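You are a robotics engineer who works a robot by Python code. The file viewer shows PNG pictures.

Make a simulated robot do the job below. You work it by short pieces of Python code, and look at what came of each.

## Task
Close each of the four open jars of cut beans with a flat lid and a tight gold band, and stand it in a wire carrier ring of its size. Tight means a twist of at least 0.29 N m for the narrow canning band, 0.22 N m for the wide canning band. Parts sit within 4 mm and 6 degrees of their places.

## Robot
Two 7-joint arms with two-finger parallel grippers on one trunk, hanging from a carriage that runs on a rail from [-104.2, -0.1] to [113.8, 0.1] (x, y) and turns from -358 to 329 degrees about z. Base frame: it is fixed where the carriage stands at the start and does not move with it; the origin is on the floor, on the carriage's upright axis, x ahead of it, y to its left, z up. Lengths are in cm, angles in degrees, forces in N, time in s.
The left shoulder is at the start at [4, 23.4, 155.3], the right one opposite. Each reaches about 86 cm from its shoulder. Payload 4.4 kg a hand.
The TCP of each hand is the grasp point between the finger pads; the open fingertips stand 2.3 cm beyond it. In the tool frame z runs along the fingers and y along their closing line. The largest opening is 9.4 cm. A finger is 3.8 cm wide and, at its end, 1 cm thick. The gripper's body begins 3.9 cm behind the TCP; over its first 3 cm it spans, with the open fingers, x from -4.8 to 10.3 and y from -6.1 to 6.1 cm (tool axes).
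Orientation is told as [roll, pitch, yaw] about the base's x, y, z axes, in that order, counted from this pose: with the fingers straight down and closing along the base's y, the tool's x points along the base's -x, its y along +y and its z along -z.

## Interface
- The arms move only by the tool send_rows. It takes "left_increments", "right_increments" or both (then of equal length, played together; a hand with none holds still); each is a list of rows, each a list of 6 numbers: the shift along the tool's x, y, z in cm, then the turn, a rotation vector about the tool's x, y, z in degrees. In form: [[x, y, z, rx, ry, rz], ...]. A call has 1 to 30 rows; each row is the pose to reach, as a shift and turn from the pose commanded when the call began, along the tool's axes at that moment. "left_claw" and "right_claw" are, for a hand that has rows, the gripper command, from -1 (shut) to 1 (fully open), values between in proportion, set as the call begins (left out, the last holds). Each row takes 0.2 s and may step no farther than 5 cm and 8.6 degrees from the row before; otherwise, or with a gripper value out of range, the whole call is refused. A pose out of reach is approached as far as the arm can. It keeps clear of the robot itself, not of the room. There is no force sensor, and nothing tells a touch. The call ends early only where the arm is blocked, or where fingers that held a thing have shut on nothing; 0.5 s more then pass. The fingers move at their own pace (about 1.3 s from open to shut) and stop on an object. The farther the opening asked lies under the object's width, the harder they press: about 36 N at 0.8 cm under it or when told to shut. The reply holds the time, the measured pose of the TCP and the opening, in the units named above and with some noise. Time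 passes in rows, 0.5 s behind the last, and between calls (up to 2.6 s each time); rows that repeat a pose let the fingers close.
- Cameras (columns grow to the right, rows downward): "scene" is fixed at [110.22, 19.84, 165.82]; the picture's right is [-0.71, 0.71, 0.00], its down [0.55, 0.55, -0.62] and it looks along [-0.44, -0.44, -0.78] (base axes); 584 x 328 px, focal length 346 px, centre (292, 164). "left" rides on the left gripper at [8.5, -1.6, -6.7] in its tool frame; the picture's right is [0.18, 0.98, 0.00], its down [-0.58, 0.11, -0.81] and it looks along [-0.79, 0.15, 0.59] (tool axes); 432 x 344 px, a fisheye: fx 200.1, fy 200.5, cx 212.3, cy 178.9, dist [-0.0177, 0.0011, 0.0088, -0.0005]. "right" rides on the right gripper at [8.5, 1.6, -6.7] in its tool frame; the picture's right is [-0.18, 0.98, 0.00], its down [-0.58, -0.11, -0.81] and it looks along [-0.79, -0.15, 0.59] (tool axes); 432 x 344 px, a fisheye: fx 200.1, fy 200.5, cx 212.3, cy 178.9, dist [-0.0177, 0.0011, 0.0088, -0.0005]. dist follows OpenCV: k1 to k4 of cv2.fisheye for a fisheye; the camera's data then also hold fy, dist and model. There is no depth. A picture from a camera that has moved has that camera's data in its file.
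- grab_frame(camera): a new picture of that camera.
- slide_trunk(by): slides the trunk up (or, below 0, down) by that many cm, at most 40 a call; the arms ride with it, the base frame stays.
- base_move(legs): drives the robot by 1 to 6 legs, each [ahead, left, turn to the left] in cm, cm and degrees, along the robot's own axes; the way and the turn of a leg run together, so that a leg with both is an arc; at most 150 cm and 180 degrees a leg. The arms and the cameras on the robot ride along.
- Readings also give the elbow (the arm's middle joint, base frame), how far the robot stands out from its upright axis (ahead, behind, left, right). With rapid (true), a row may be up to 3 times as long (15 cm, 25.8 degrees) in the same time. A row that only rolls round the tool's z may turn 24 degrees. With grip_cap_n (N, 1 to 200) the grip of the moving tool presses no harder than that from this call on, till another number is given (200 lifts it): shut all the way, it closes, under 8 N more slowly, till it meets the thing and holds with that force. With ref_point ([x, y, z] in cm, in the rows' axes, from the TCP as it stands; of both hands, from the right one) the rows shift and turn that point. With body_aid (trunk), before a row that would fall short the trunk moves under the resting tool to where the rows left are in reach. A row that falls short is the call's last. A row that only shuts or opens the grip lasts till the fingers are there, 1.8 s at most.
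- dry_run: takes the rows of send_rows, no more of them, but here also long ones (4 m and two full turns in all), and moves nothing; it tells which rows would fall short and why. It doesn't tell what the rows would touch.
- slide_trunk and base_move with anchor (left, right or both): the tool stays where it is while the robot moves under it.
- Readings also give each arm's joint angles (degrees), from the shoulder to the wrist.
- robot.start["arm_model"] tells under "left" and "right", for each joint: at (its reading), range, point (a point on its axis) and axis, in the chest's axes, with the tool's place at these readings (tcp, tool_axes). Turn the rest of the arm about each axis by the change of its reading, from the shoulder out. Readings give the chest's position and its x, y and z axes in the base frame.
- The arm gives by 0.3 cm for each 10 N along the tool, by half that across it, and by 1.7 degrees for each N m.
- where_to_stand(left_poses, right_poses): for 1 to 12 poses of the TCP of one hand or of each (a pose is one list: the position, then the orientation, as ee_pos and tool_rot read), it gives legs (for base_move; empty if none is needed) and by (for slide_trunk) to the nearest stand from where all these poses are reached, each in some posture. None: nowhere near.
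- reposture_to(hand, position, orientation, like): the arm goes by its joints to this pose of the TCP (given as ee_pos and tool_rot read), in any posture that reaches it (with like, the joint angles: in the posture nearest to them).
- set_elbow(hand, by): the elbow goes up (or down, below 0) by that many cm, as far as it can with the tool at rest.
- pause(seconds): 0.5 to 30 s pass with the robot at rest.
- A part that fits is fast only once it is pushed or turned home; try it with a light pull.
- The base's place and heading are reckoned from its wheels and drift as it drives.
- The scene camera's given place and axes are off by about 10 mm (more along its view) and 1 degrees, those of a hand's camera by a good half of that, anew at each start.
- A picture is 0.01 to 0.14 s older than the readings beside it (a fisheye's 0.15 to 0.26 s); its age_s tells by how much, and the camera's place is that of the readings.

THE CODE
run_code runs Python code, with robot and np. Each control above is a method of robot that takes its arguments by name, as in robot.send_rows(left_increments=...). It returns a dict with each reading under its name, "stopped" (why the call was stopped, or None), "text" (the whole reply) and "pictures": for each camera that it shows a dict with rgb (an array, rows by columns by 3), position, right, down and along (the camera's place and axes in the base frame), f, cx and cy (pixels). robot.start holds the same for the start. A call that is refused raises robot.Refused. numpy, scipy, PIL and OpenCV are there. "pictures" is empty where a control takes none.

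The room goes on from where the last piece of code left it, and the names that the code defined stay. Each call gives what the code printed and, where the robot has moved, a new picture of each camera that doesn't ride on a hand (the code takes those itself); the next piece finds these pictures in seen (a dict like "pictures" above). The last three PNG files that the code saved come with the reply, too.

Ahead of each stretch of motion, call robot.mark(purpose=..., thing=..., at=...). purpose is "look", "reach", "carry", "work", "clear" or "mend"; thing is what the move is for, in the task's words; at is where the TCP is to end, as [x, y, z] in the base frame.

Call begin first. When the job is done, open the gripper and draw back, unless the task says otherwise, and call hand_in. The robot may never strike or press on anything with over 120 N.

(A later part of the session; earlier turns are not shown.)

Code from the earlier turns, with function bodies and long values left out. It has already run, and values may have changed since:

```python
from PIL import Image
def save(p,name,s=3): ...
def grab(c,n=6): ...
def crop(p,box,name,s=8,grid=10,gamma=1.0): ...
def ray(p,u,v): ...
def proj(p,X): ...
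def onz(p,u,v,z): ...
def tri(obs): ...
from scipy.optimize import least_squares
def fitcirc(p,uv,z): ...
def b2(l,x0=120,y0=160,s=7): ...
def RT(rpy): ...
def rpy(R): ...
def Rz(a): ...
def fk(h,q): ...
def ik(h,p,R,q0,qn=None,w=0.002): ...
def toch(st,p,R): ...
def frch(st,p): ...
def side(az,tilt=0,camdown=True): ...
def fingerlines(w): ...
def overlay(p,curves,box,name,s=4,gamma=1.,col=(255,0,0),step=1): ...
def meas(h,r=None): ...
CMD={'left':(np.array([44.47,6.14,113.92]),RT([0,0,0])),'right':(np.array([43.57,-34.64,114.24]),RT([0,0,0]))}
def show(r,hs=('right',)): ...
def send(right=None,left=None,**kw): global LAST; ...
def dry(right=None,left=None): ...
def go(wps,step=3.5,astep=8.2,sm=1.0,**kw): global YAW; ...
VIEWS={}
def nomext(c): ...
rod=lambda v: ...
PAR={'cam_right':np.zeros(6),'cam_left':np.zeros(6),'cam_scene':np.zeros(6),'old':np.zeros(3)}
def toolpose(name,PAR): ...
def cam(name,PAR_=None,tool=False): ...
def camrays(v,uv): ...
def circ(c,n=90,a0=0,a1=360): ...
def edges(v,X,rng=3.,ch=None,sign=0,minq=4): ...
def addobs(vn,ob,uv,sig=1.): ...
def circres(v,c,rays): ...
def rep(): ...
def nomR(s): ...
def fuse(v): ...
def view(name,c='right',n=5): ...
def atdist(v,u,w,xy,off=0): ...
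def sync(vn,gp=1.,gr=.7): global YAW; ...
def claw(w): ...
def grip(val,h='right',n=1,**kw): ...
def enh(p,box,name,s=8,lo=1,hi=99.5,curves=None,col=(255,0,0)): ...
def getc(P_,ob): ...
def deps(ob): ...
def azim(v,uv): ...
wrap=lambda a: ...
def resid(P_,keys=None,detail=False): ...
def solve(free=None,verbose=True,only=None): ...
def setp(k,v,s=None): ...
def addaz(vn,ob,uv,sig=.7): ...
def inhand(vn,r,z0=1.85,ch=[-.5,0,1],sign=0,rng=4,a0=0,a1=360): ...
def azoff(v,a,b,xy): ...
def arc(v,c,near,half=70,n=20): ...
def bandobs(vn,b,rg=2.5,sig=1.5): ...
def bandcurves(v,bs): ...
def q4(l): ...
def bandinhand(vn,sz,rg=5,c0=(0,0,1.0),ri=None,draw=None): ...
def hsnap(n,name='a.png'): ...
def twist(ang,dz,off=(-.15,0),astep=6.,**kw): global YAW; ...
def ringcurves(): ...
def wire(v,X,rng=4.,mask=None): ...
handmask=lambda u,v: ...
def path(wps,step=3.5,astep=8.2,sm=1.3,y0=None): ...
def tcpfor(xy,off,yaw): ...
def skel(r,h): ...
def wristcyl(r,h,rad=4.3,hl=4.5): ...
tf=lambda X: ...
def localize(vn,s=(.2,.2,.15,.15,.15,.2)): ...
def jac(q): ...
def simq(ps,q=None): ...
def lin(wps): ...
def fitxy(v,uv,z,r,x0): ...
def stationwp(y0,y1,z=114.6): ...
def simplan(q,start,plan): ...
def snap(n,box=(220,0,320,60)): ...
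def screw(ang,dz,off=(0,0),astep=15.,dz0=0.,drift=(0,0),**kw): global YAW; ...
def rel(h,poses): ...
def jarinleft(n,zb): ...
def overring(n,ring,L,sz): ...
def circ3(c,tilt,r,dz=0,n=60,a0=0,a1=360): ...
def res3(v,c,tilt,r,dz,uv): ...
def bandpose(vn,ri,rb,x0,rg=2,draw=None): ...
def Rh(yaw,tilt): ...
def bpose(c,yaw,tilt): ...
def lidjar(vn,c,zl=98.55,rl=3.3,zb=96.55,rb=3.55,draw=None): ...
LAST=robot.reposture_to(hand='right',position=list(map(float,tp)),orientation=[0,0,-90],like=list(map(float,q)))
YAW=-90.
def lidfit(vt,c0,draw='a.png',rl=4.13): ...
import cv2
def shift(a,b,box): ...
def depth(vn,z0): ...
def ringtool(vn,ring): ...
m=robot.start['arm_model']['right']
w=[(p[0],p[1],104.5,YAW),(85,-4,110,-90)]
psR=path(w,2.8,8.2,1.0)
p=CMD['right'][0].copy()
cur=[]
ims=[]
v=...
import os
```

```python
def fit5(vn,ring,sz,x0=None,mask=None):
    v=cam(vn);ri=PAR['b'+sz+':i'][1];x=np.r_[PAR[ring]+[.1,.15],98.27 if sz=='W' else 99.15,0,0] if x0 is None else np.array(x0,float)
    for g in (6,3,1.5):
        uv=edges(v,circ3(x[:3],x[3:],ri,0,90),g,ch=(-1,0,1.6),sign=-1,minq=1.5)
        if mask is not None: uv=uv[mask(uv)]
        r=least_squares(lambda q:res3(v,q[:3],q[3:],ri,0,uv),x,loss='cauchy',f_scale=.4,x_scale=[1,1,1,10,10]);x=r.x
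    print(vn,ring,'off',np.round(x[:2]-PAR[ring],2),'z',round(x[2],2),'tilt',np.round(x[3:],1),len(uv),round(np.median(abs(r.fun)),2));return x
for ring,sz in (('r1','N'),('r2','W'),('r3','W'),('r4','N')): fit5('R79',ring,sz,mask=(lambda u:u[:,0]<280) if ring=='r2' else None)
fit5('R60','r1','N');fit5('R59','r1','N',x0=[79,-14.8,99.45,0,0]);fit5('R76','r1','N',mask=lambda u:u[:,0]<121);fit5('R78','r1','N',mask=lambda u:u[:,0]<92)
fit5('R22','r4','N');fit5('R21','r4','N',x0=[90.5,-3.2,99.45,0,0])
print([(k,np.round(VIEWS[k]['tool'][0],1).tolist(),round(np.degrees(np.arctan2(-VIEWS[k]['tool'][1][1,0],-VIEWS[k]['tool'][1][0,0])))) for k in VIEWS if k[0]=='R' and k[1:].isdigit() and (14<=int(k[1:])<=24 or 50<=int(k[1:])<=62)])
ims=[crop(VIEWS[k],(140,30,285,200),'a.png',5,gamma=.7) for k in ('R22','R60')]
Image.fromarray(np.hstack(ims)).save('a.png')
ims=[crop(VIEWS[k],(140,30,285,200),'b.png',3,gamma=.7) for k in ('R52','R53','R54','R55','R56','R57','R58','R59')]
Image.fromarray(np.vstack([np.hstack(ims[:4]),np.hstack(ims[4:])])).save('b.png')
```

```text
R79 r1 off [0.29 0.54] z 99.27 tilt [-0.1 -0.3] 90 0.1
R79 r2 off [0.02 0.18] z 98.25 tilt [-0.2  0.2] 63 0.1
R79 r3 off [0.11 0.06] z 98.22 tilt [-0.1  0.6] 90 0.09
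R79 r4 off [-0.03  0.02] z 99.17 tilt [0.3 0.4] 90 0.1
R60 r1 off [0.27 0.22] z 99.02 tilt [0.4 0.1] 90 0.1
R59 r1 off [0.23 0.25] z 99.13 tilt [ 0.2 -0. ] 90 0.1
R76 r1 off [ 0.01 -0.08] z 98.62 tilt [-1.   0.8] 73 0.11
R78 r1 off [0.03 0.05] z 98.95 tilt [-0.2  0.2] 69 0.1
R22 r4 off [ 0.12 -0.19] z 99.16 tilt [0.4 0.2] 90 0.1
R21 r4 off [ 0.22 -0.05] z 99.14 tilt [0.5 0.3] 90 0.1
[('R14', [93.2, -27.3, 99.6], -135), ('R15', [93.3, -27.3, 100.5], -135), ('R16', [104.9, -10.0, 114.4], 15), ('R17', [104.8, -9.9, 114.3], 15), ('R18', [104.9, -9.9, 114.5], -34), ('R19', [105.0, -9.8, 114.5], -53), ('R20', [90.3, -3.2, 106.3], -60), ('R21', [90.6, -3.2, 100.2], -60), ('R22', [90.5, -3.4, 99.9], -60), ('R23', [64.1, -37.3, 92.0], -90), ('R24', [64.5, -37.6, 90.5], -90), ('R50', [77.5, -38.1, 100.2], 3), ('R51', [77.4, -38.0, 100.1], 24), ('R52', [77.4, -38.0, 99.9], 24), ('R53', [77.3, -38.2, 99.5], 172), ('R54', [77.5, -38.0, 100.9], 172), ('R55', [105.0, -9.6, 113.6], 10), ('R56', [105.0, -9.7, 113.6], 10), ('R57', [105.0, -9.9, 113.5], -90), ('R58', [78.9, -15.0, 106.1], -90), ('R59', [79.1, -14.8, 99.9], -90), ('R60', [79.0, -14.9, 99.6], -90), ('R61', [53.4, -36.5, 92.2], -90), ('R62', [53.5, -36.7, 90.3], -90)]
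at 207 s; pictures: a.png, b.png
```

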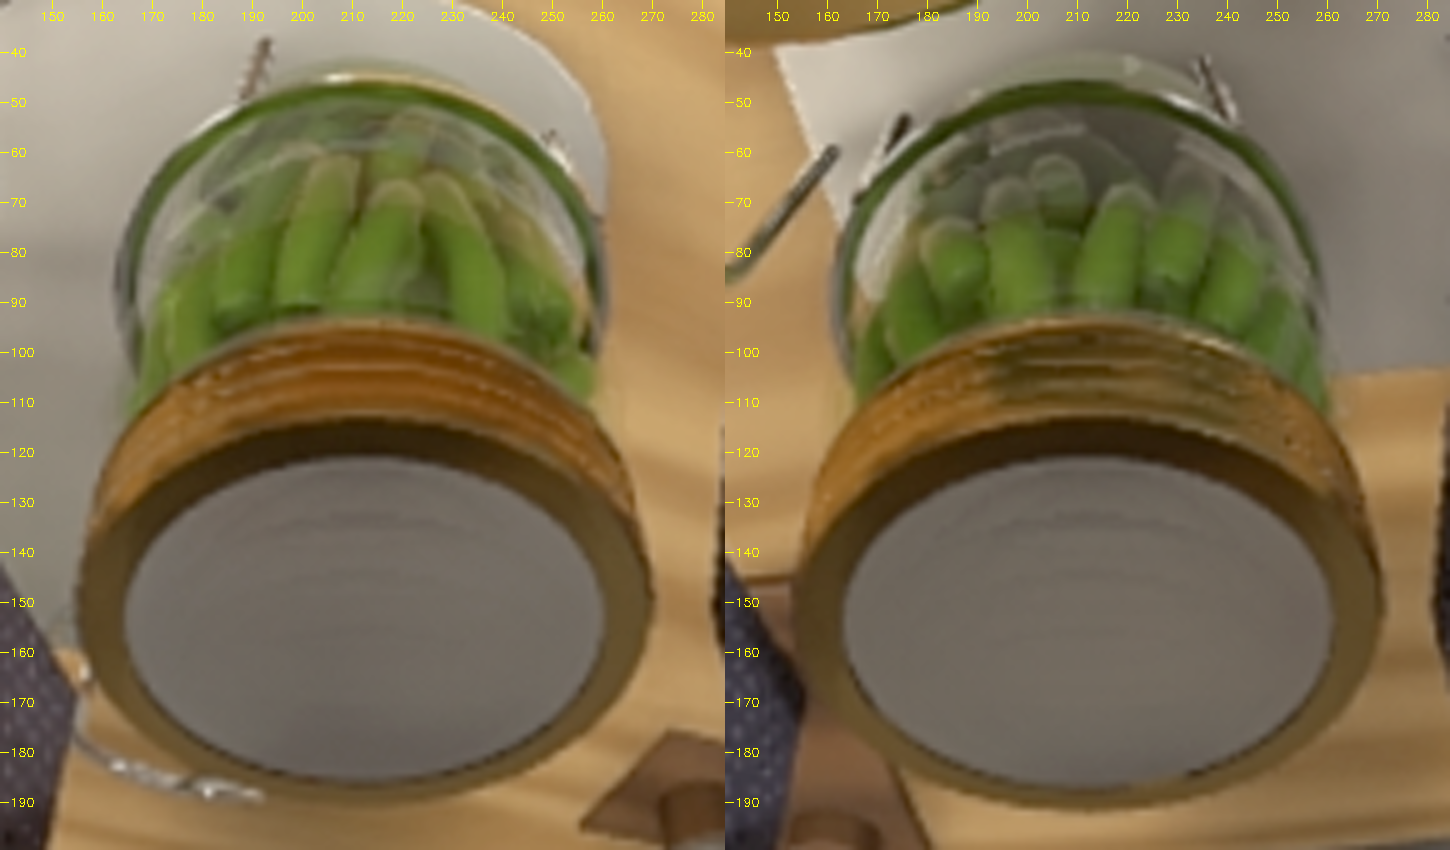

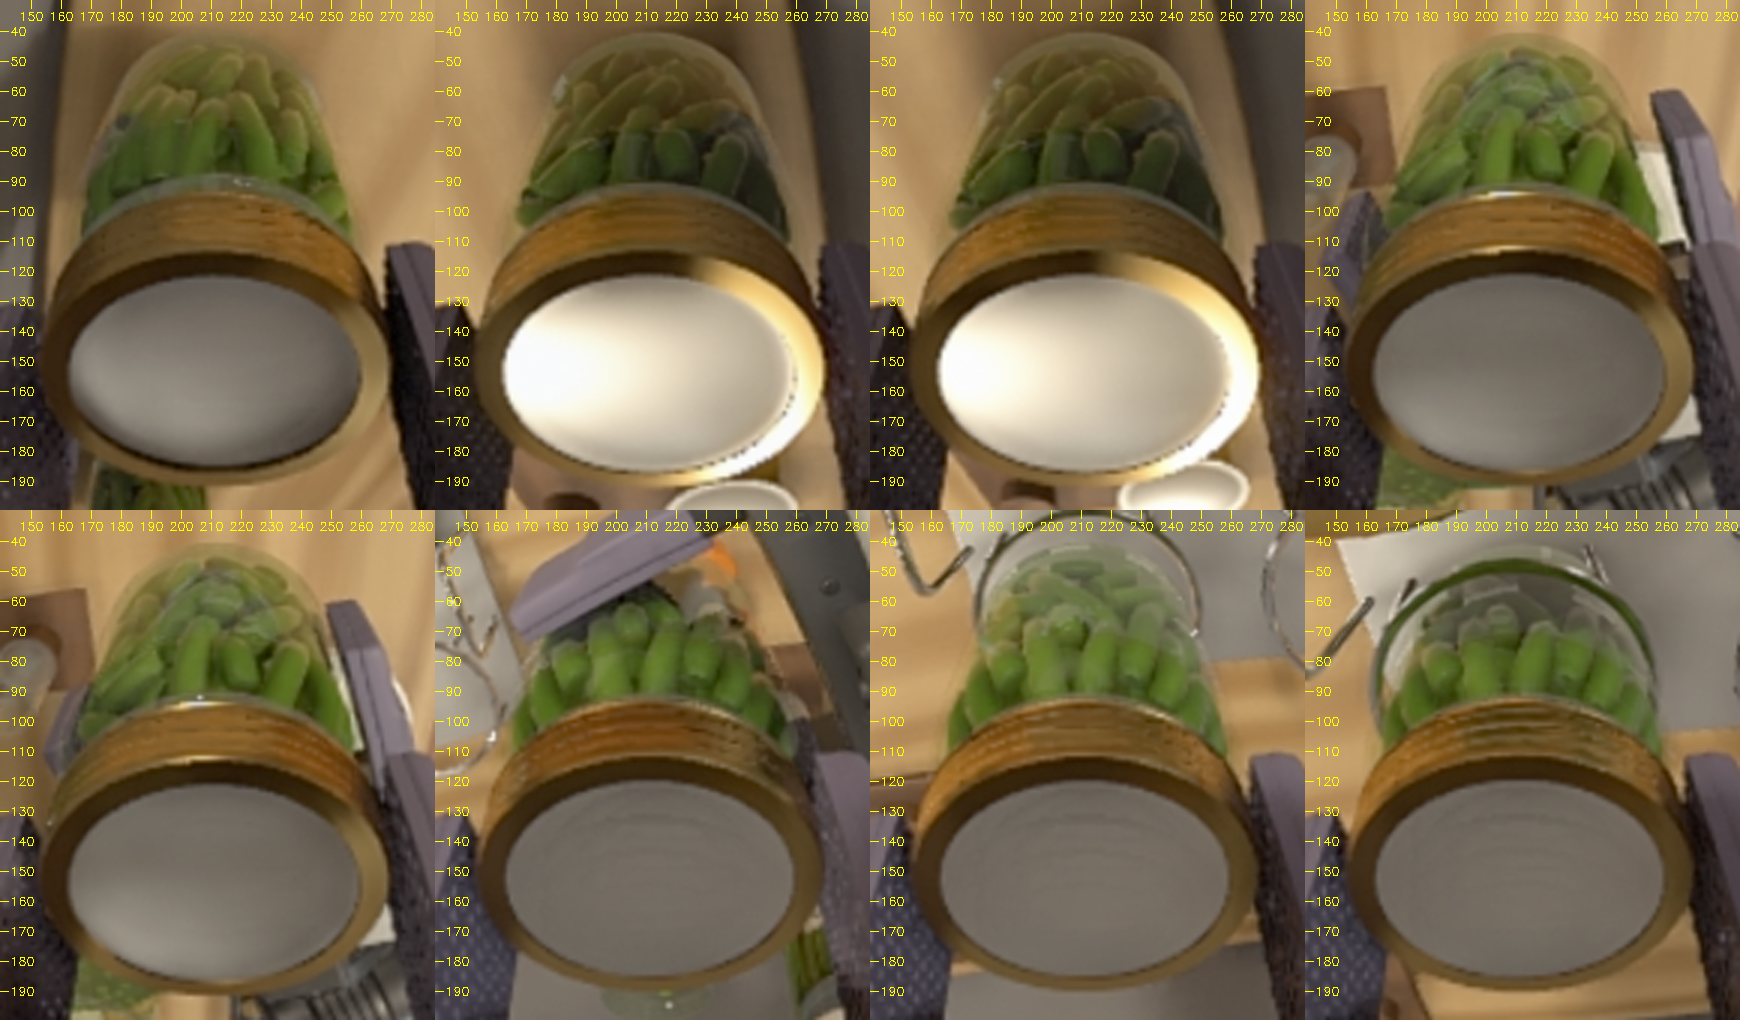

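```python
c=getc(PAR,'r1:t');D=[]
for vn,mask,rm in (('R60',None,None),('R76',lambda u:u[:,0]<121,None),('R78',lambda u:u[:,0]<92,None),('R79',None,lambda u:(u[:,0]>199)|(u[:,1]>119))):
    v=cam(vn);x=fit5(vn,'r1','N',mask=mask)
    ub=edges(v,circ3(x[:3],x[3:],2.85,0,90),1.5,ch=(-1,0,1.6),sign=-1,minq=1.5)
    if mask: ub=ub[mask(ub)]
    cc=c.copy()
    for g in (3,2):
        ur=wire(v,arc(v,cc,True,95,50),g)
        if rm: ur=ur[rm(ur)]
        cc[:2]=fitxy(v,ur,c[2],c[3],cc)
    bb=fitxy(v,ub,99.05,2.85,x)
    print('   ring',cc[:2],len(ur),'band',bb,'diff',bb-cc[:2]);D.append((v,camrays(v,ub),camrays(v,ur)))
def f(q):
    out=[]
    for i,(v,rb,rr) in enumerate(D):
        d=q[6+3*i:9+3*i]
        out+= [circres(v,np.r_[c[:2]+q[:2]+d[:2],q[2]+d[2],q[3]],rb),circres(v,np.r_[c[:2]+d[:2],q[4]+d[2],q[5]],rr),d/.2]
    return np.concatenate(out)
r=least_squares(f,np.r_[0,0,99.05,2.85,c[2],c[3],np.zeros(12)],loss='soft_l1');print(r.x[:6],np.hypot(*r.x[:2]))
```

```text
R60 r1 off [0.27 0.22] z 99.02 tilt [0.4 0.1] 90 0.1
   ring [ 78.88 -15.02] 42 band [ 79.09 -14.76] diff [0.21 0.26]
R76 r1 off [ 0.01 -0.08] z 98.62 tilt [-1.   0.8] 73 0.11
   ring [ 78.85 -15.06] 38 band [ 79.25 -14.85] diff [0.4  0.21]
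R78 r1 off [0.03 0.05] z 98.95 tilt [-0.2  0.2] 69 0.1
   ring [ 79.05 -15.05] 31 band [ 79.05 -14.86] diff [0.   0.19]
R79 r1 off [0.29 0.54] z 99.27 tilt [-0.1 -0.3] 90 0.1
   ring [ 78.46 -16.08] 14 band [ 79.02 -14.69] diff [0.56 1.38]
[ 0.2   0.2  98.98  2.85 90.55  4.24] 0.2880062431570829
at 207 s; pictures: none, as the robot has not moved
```

```python
D=[];ims=[]
cfg={'R60':(None,(150,30,275,135),(-92,92),(-38,38)),'R76':(lambda u:u[:,0]<121,(85,42,170,115),(-80,85),(-35,75)),'R78':(lambda u:u[:,0]<92,(55,60,160,145),(-80,70),(-45,65))}
for vn,(mask,box,ra,ba) in cfg.items():
    v=cam(vn);x=fit5(vn,'r1','N',mask=mask)
    ub=edges(v,circ3(x[:3],x[3:],2.85,0,90),1.5,ch=(-1,0,1.6),sign=-1,minq=1.5)
    if mask: ub=ub[mask(ub)]
    d=v['position'][:2]-c[:2];a=np.degrees(np.arctan2(d[1],d[0]));lat=np.array([d[1],-d[0]])/np.linalg.norm(d)
    cc=c.copy()
    for g in (3,2):
        ur=wire(v,circ(cc,60,a-ra[1],a-ra[0]),g);ry=camrays(v,ur)
        cc[:3]=least_squares(lambda q:circres(v,np.r_[q,c[3]],ry),cc[:3],loss='cauchy',f_scale=.5).x
    jb=np.r_[c[:2]+.1,86.15,3.79]
    for g in (2,1.5):
        uj=edges(v,circ(jb,40,a-ba[1],a-ba[0]),g,minq=1);rj=camrays(v,uj)
        jb[:3]=least_squares(lambda q:np.r_[circres(v,np.r_[q,3.79],rj),(q[2]-86.15)*2],jb[:3],loss='soft_l1',f_scale=.4).x
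    print('   ring',cc,'base',jb,'lat',lat,'band-ring',(x[:2]-cc[:2])@lat,'base-ring',(jb[:2]-cc[:2])@lat)
    D.append((lat,((x[:2]*4.7+jb[:2]*8.2)/12.9-cc[:2])@lat))
    s=7;im=crop(v,box,'t.png',s,gamma=.7).copy()
    for U,col in((ur,(255,0,0)),(uj,(0,0,255))):
        for u in U: cv2.circle(im,(int((u[0]-box[0]+.5)*s),int((u[1]-box[1]+.5)*s)),2,col,-1)
    ims.append(cv2.resize(im,(660,550)))
Image.fromarray(np.hstack(ims)).save('a.png');os.remove('t.png')
s_=np.linalg.lstsq(np.array([d[0] for d in D]),np.array([d[1] for d in D]),rcond=None)[0];print(s_,np.hypot(*s_))
```

```text
R60 r1 off [0.27 0.22] z 99.02 tilt [0.4 0.1] 90 0.1
   ring [ 78.85 -15.11  90.6    4.31] base [ 78.79 -14.76  86.26   3.79] lat [ 0.98 -0.21] band-ring 0.15642947922181505 base-ring -0.13800000027942247
R76 r1 off [ 0.01 -0.08] z 98.62 tilt [-1.   0.8] 73 0.11
   ring [ 77.38 -15.82  87.14   4.31] base [ 78.94 -15.03  86.27   3.79] lat [ 0.56 -0.83] band-ring 0.19405157678372262 base-ring 0.2165148383752772
R78 r1 off [0.03 0.05] z 98.95 tilt [-0.2  0.2] 69 0.1
   ring [ 78.64 -15.27  90.25   4.31] base [ 78.9  -14.97  86.43   3.79] lat [ 0.55 -0.84] band-ring -0.15819548689082227 base-ring -0.11623248865255748
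[-0.04 -0.07] 0.08528494468014973
at 207 s; pictures: a.png
```

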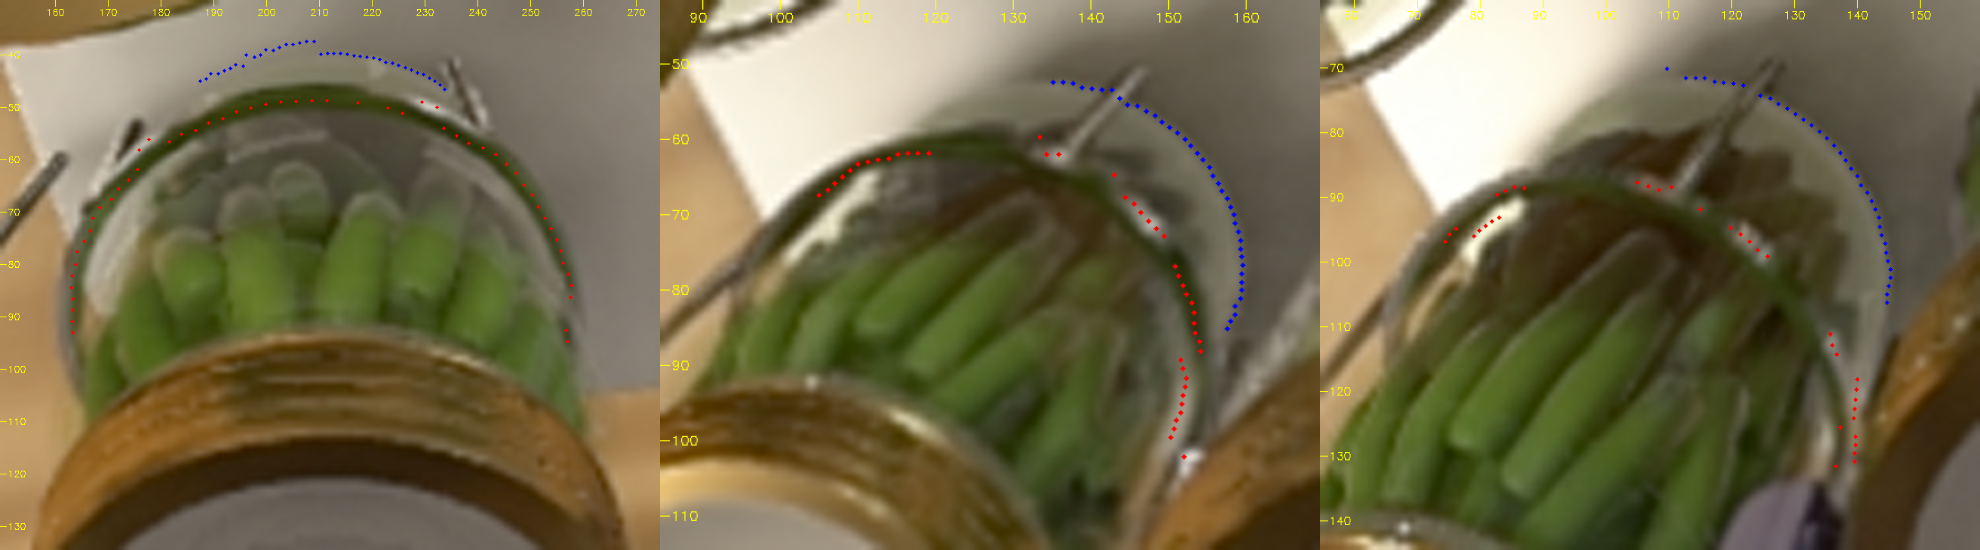

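Request:
hand_in()

```text
Handed in.
```

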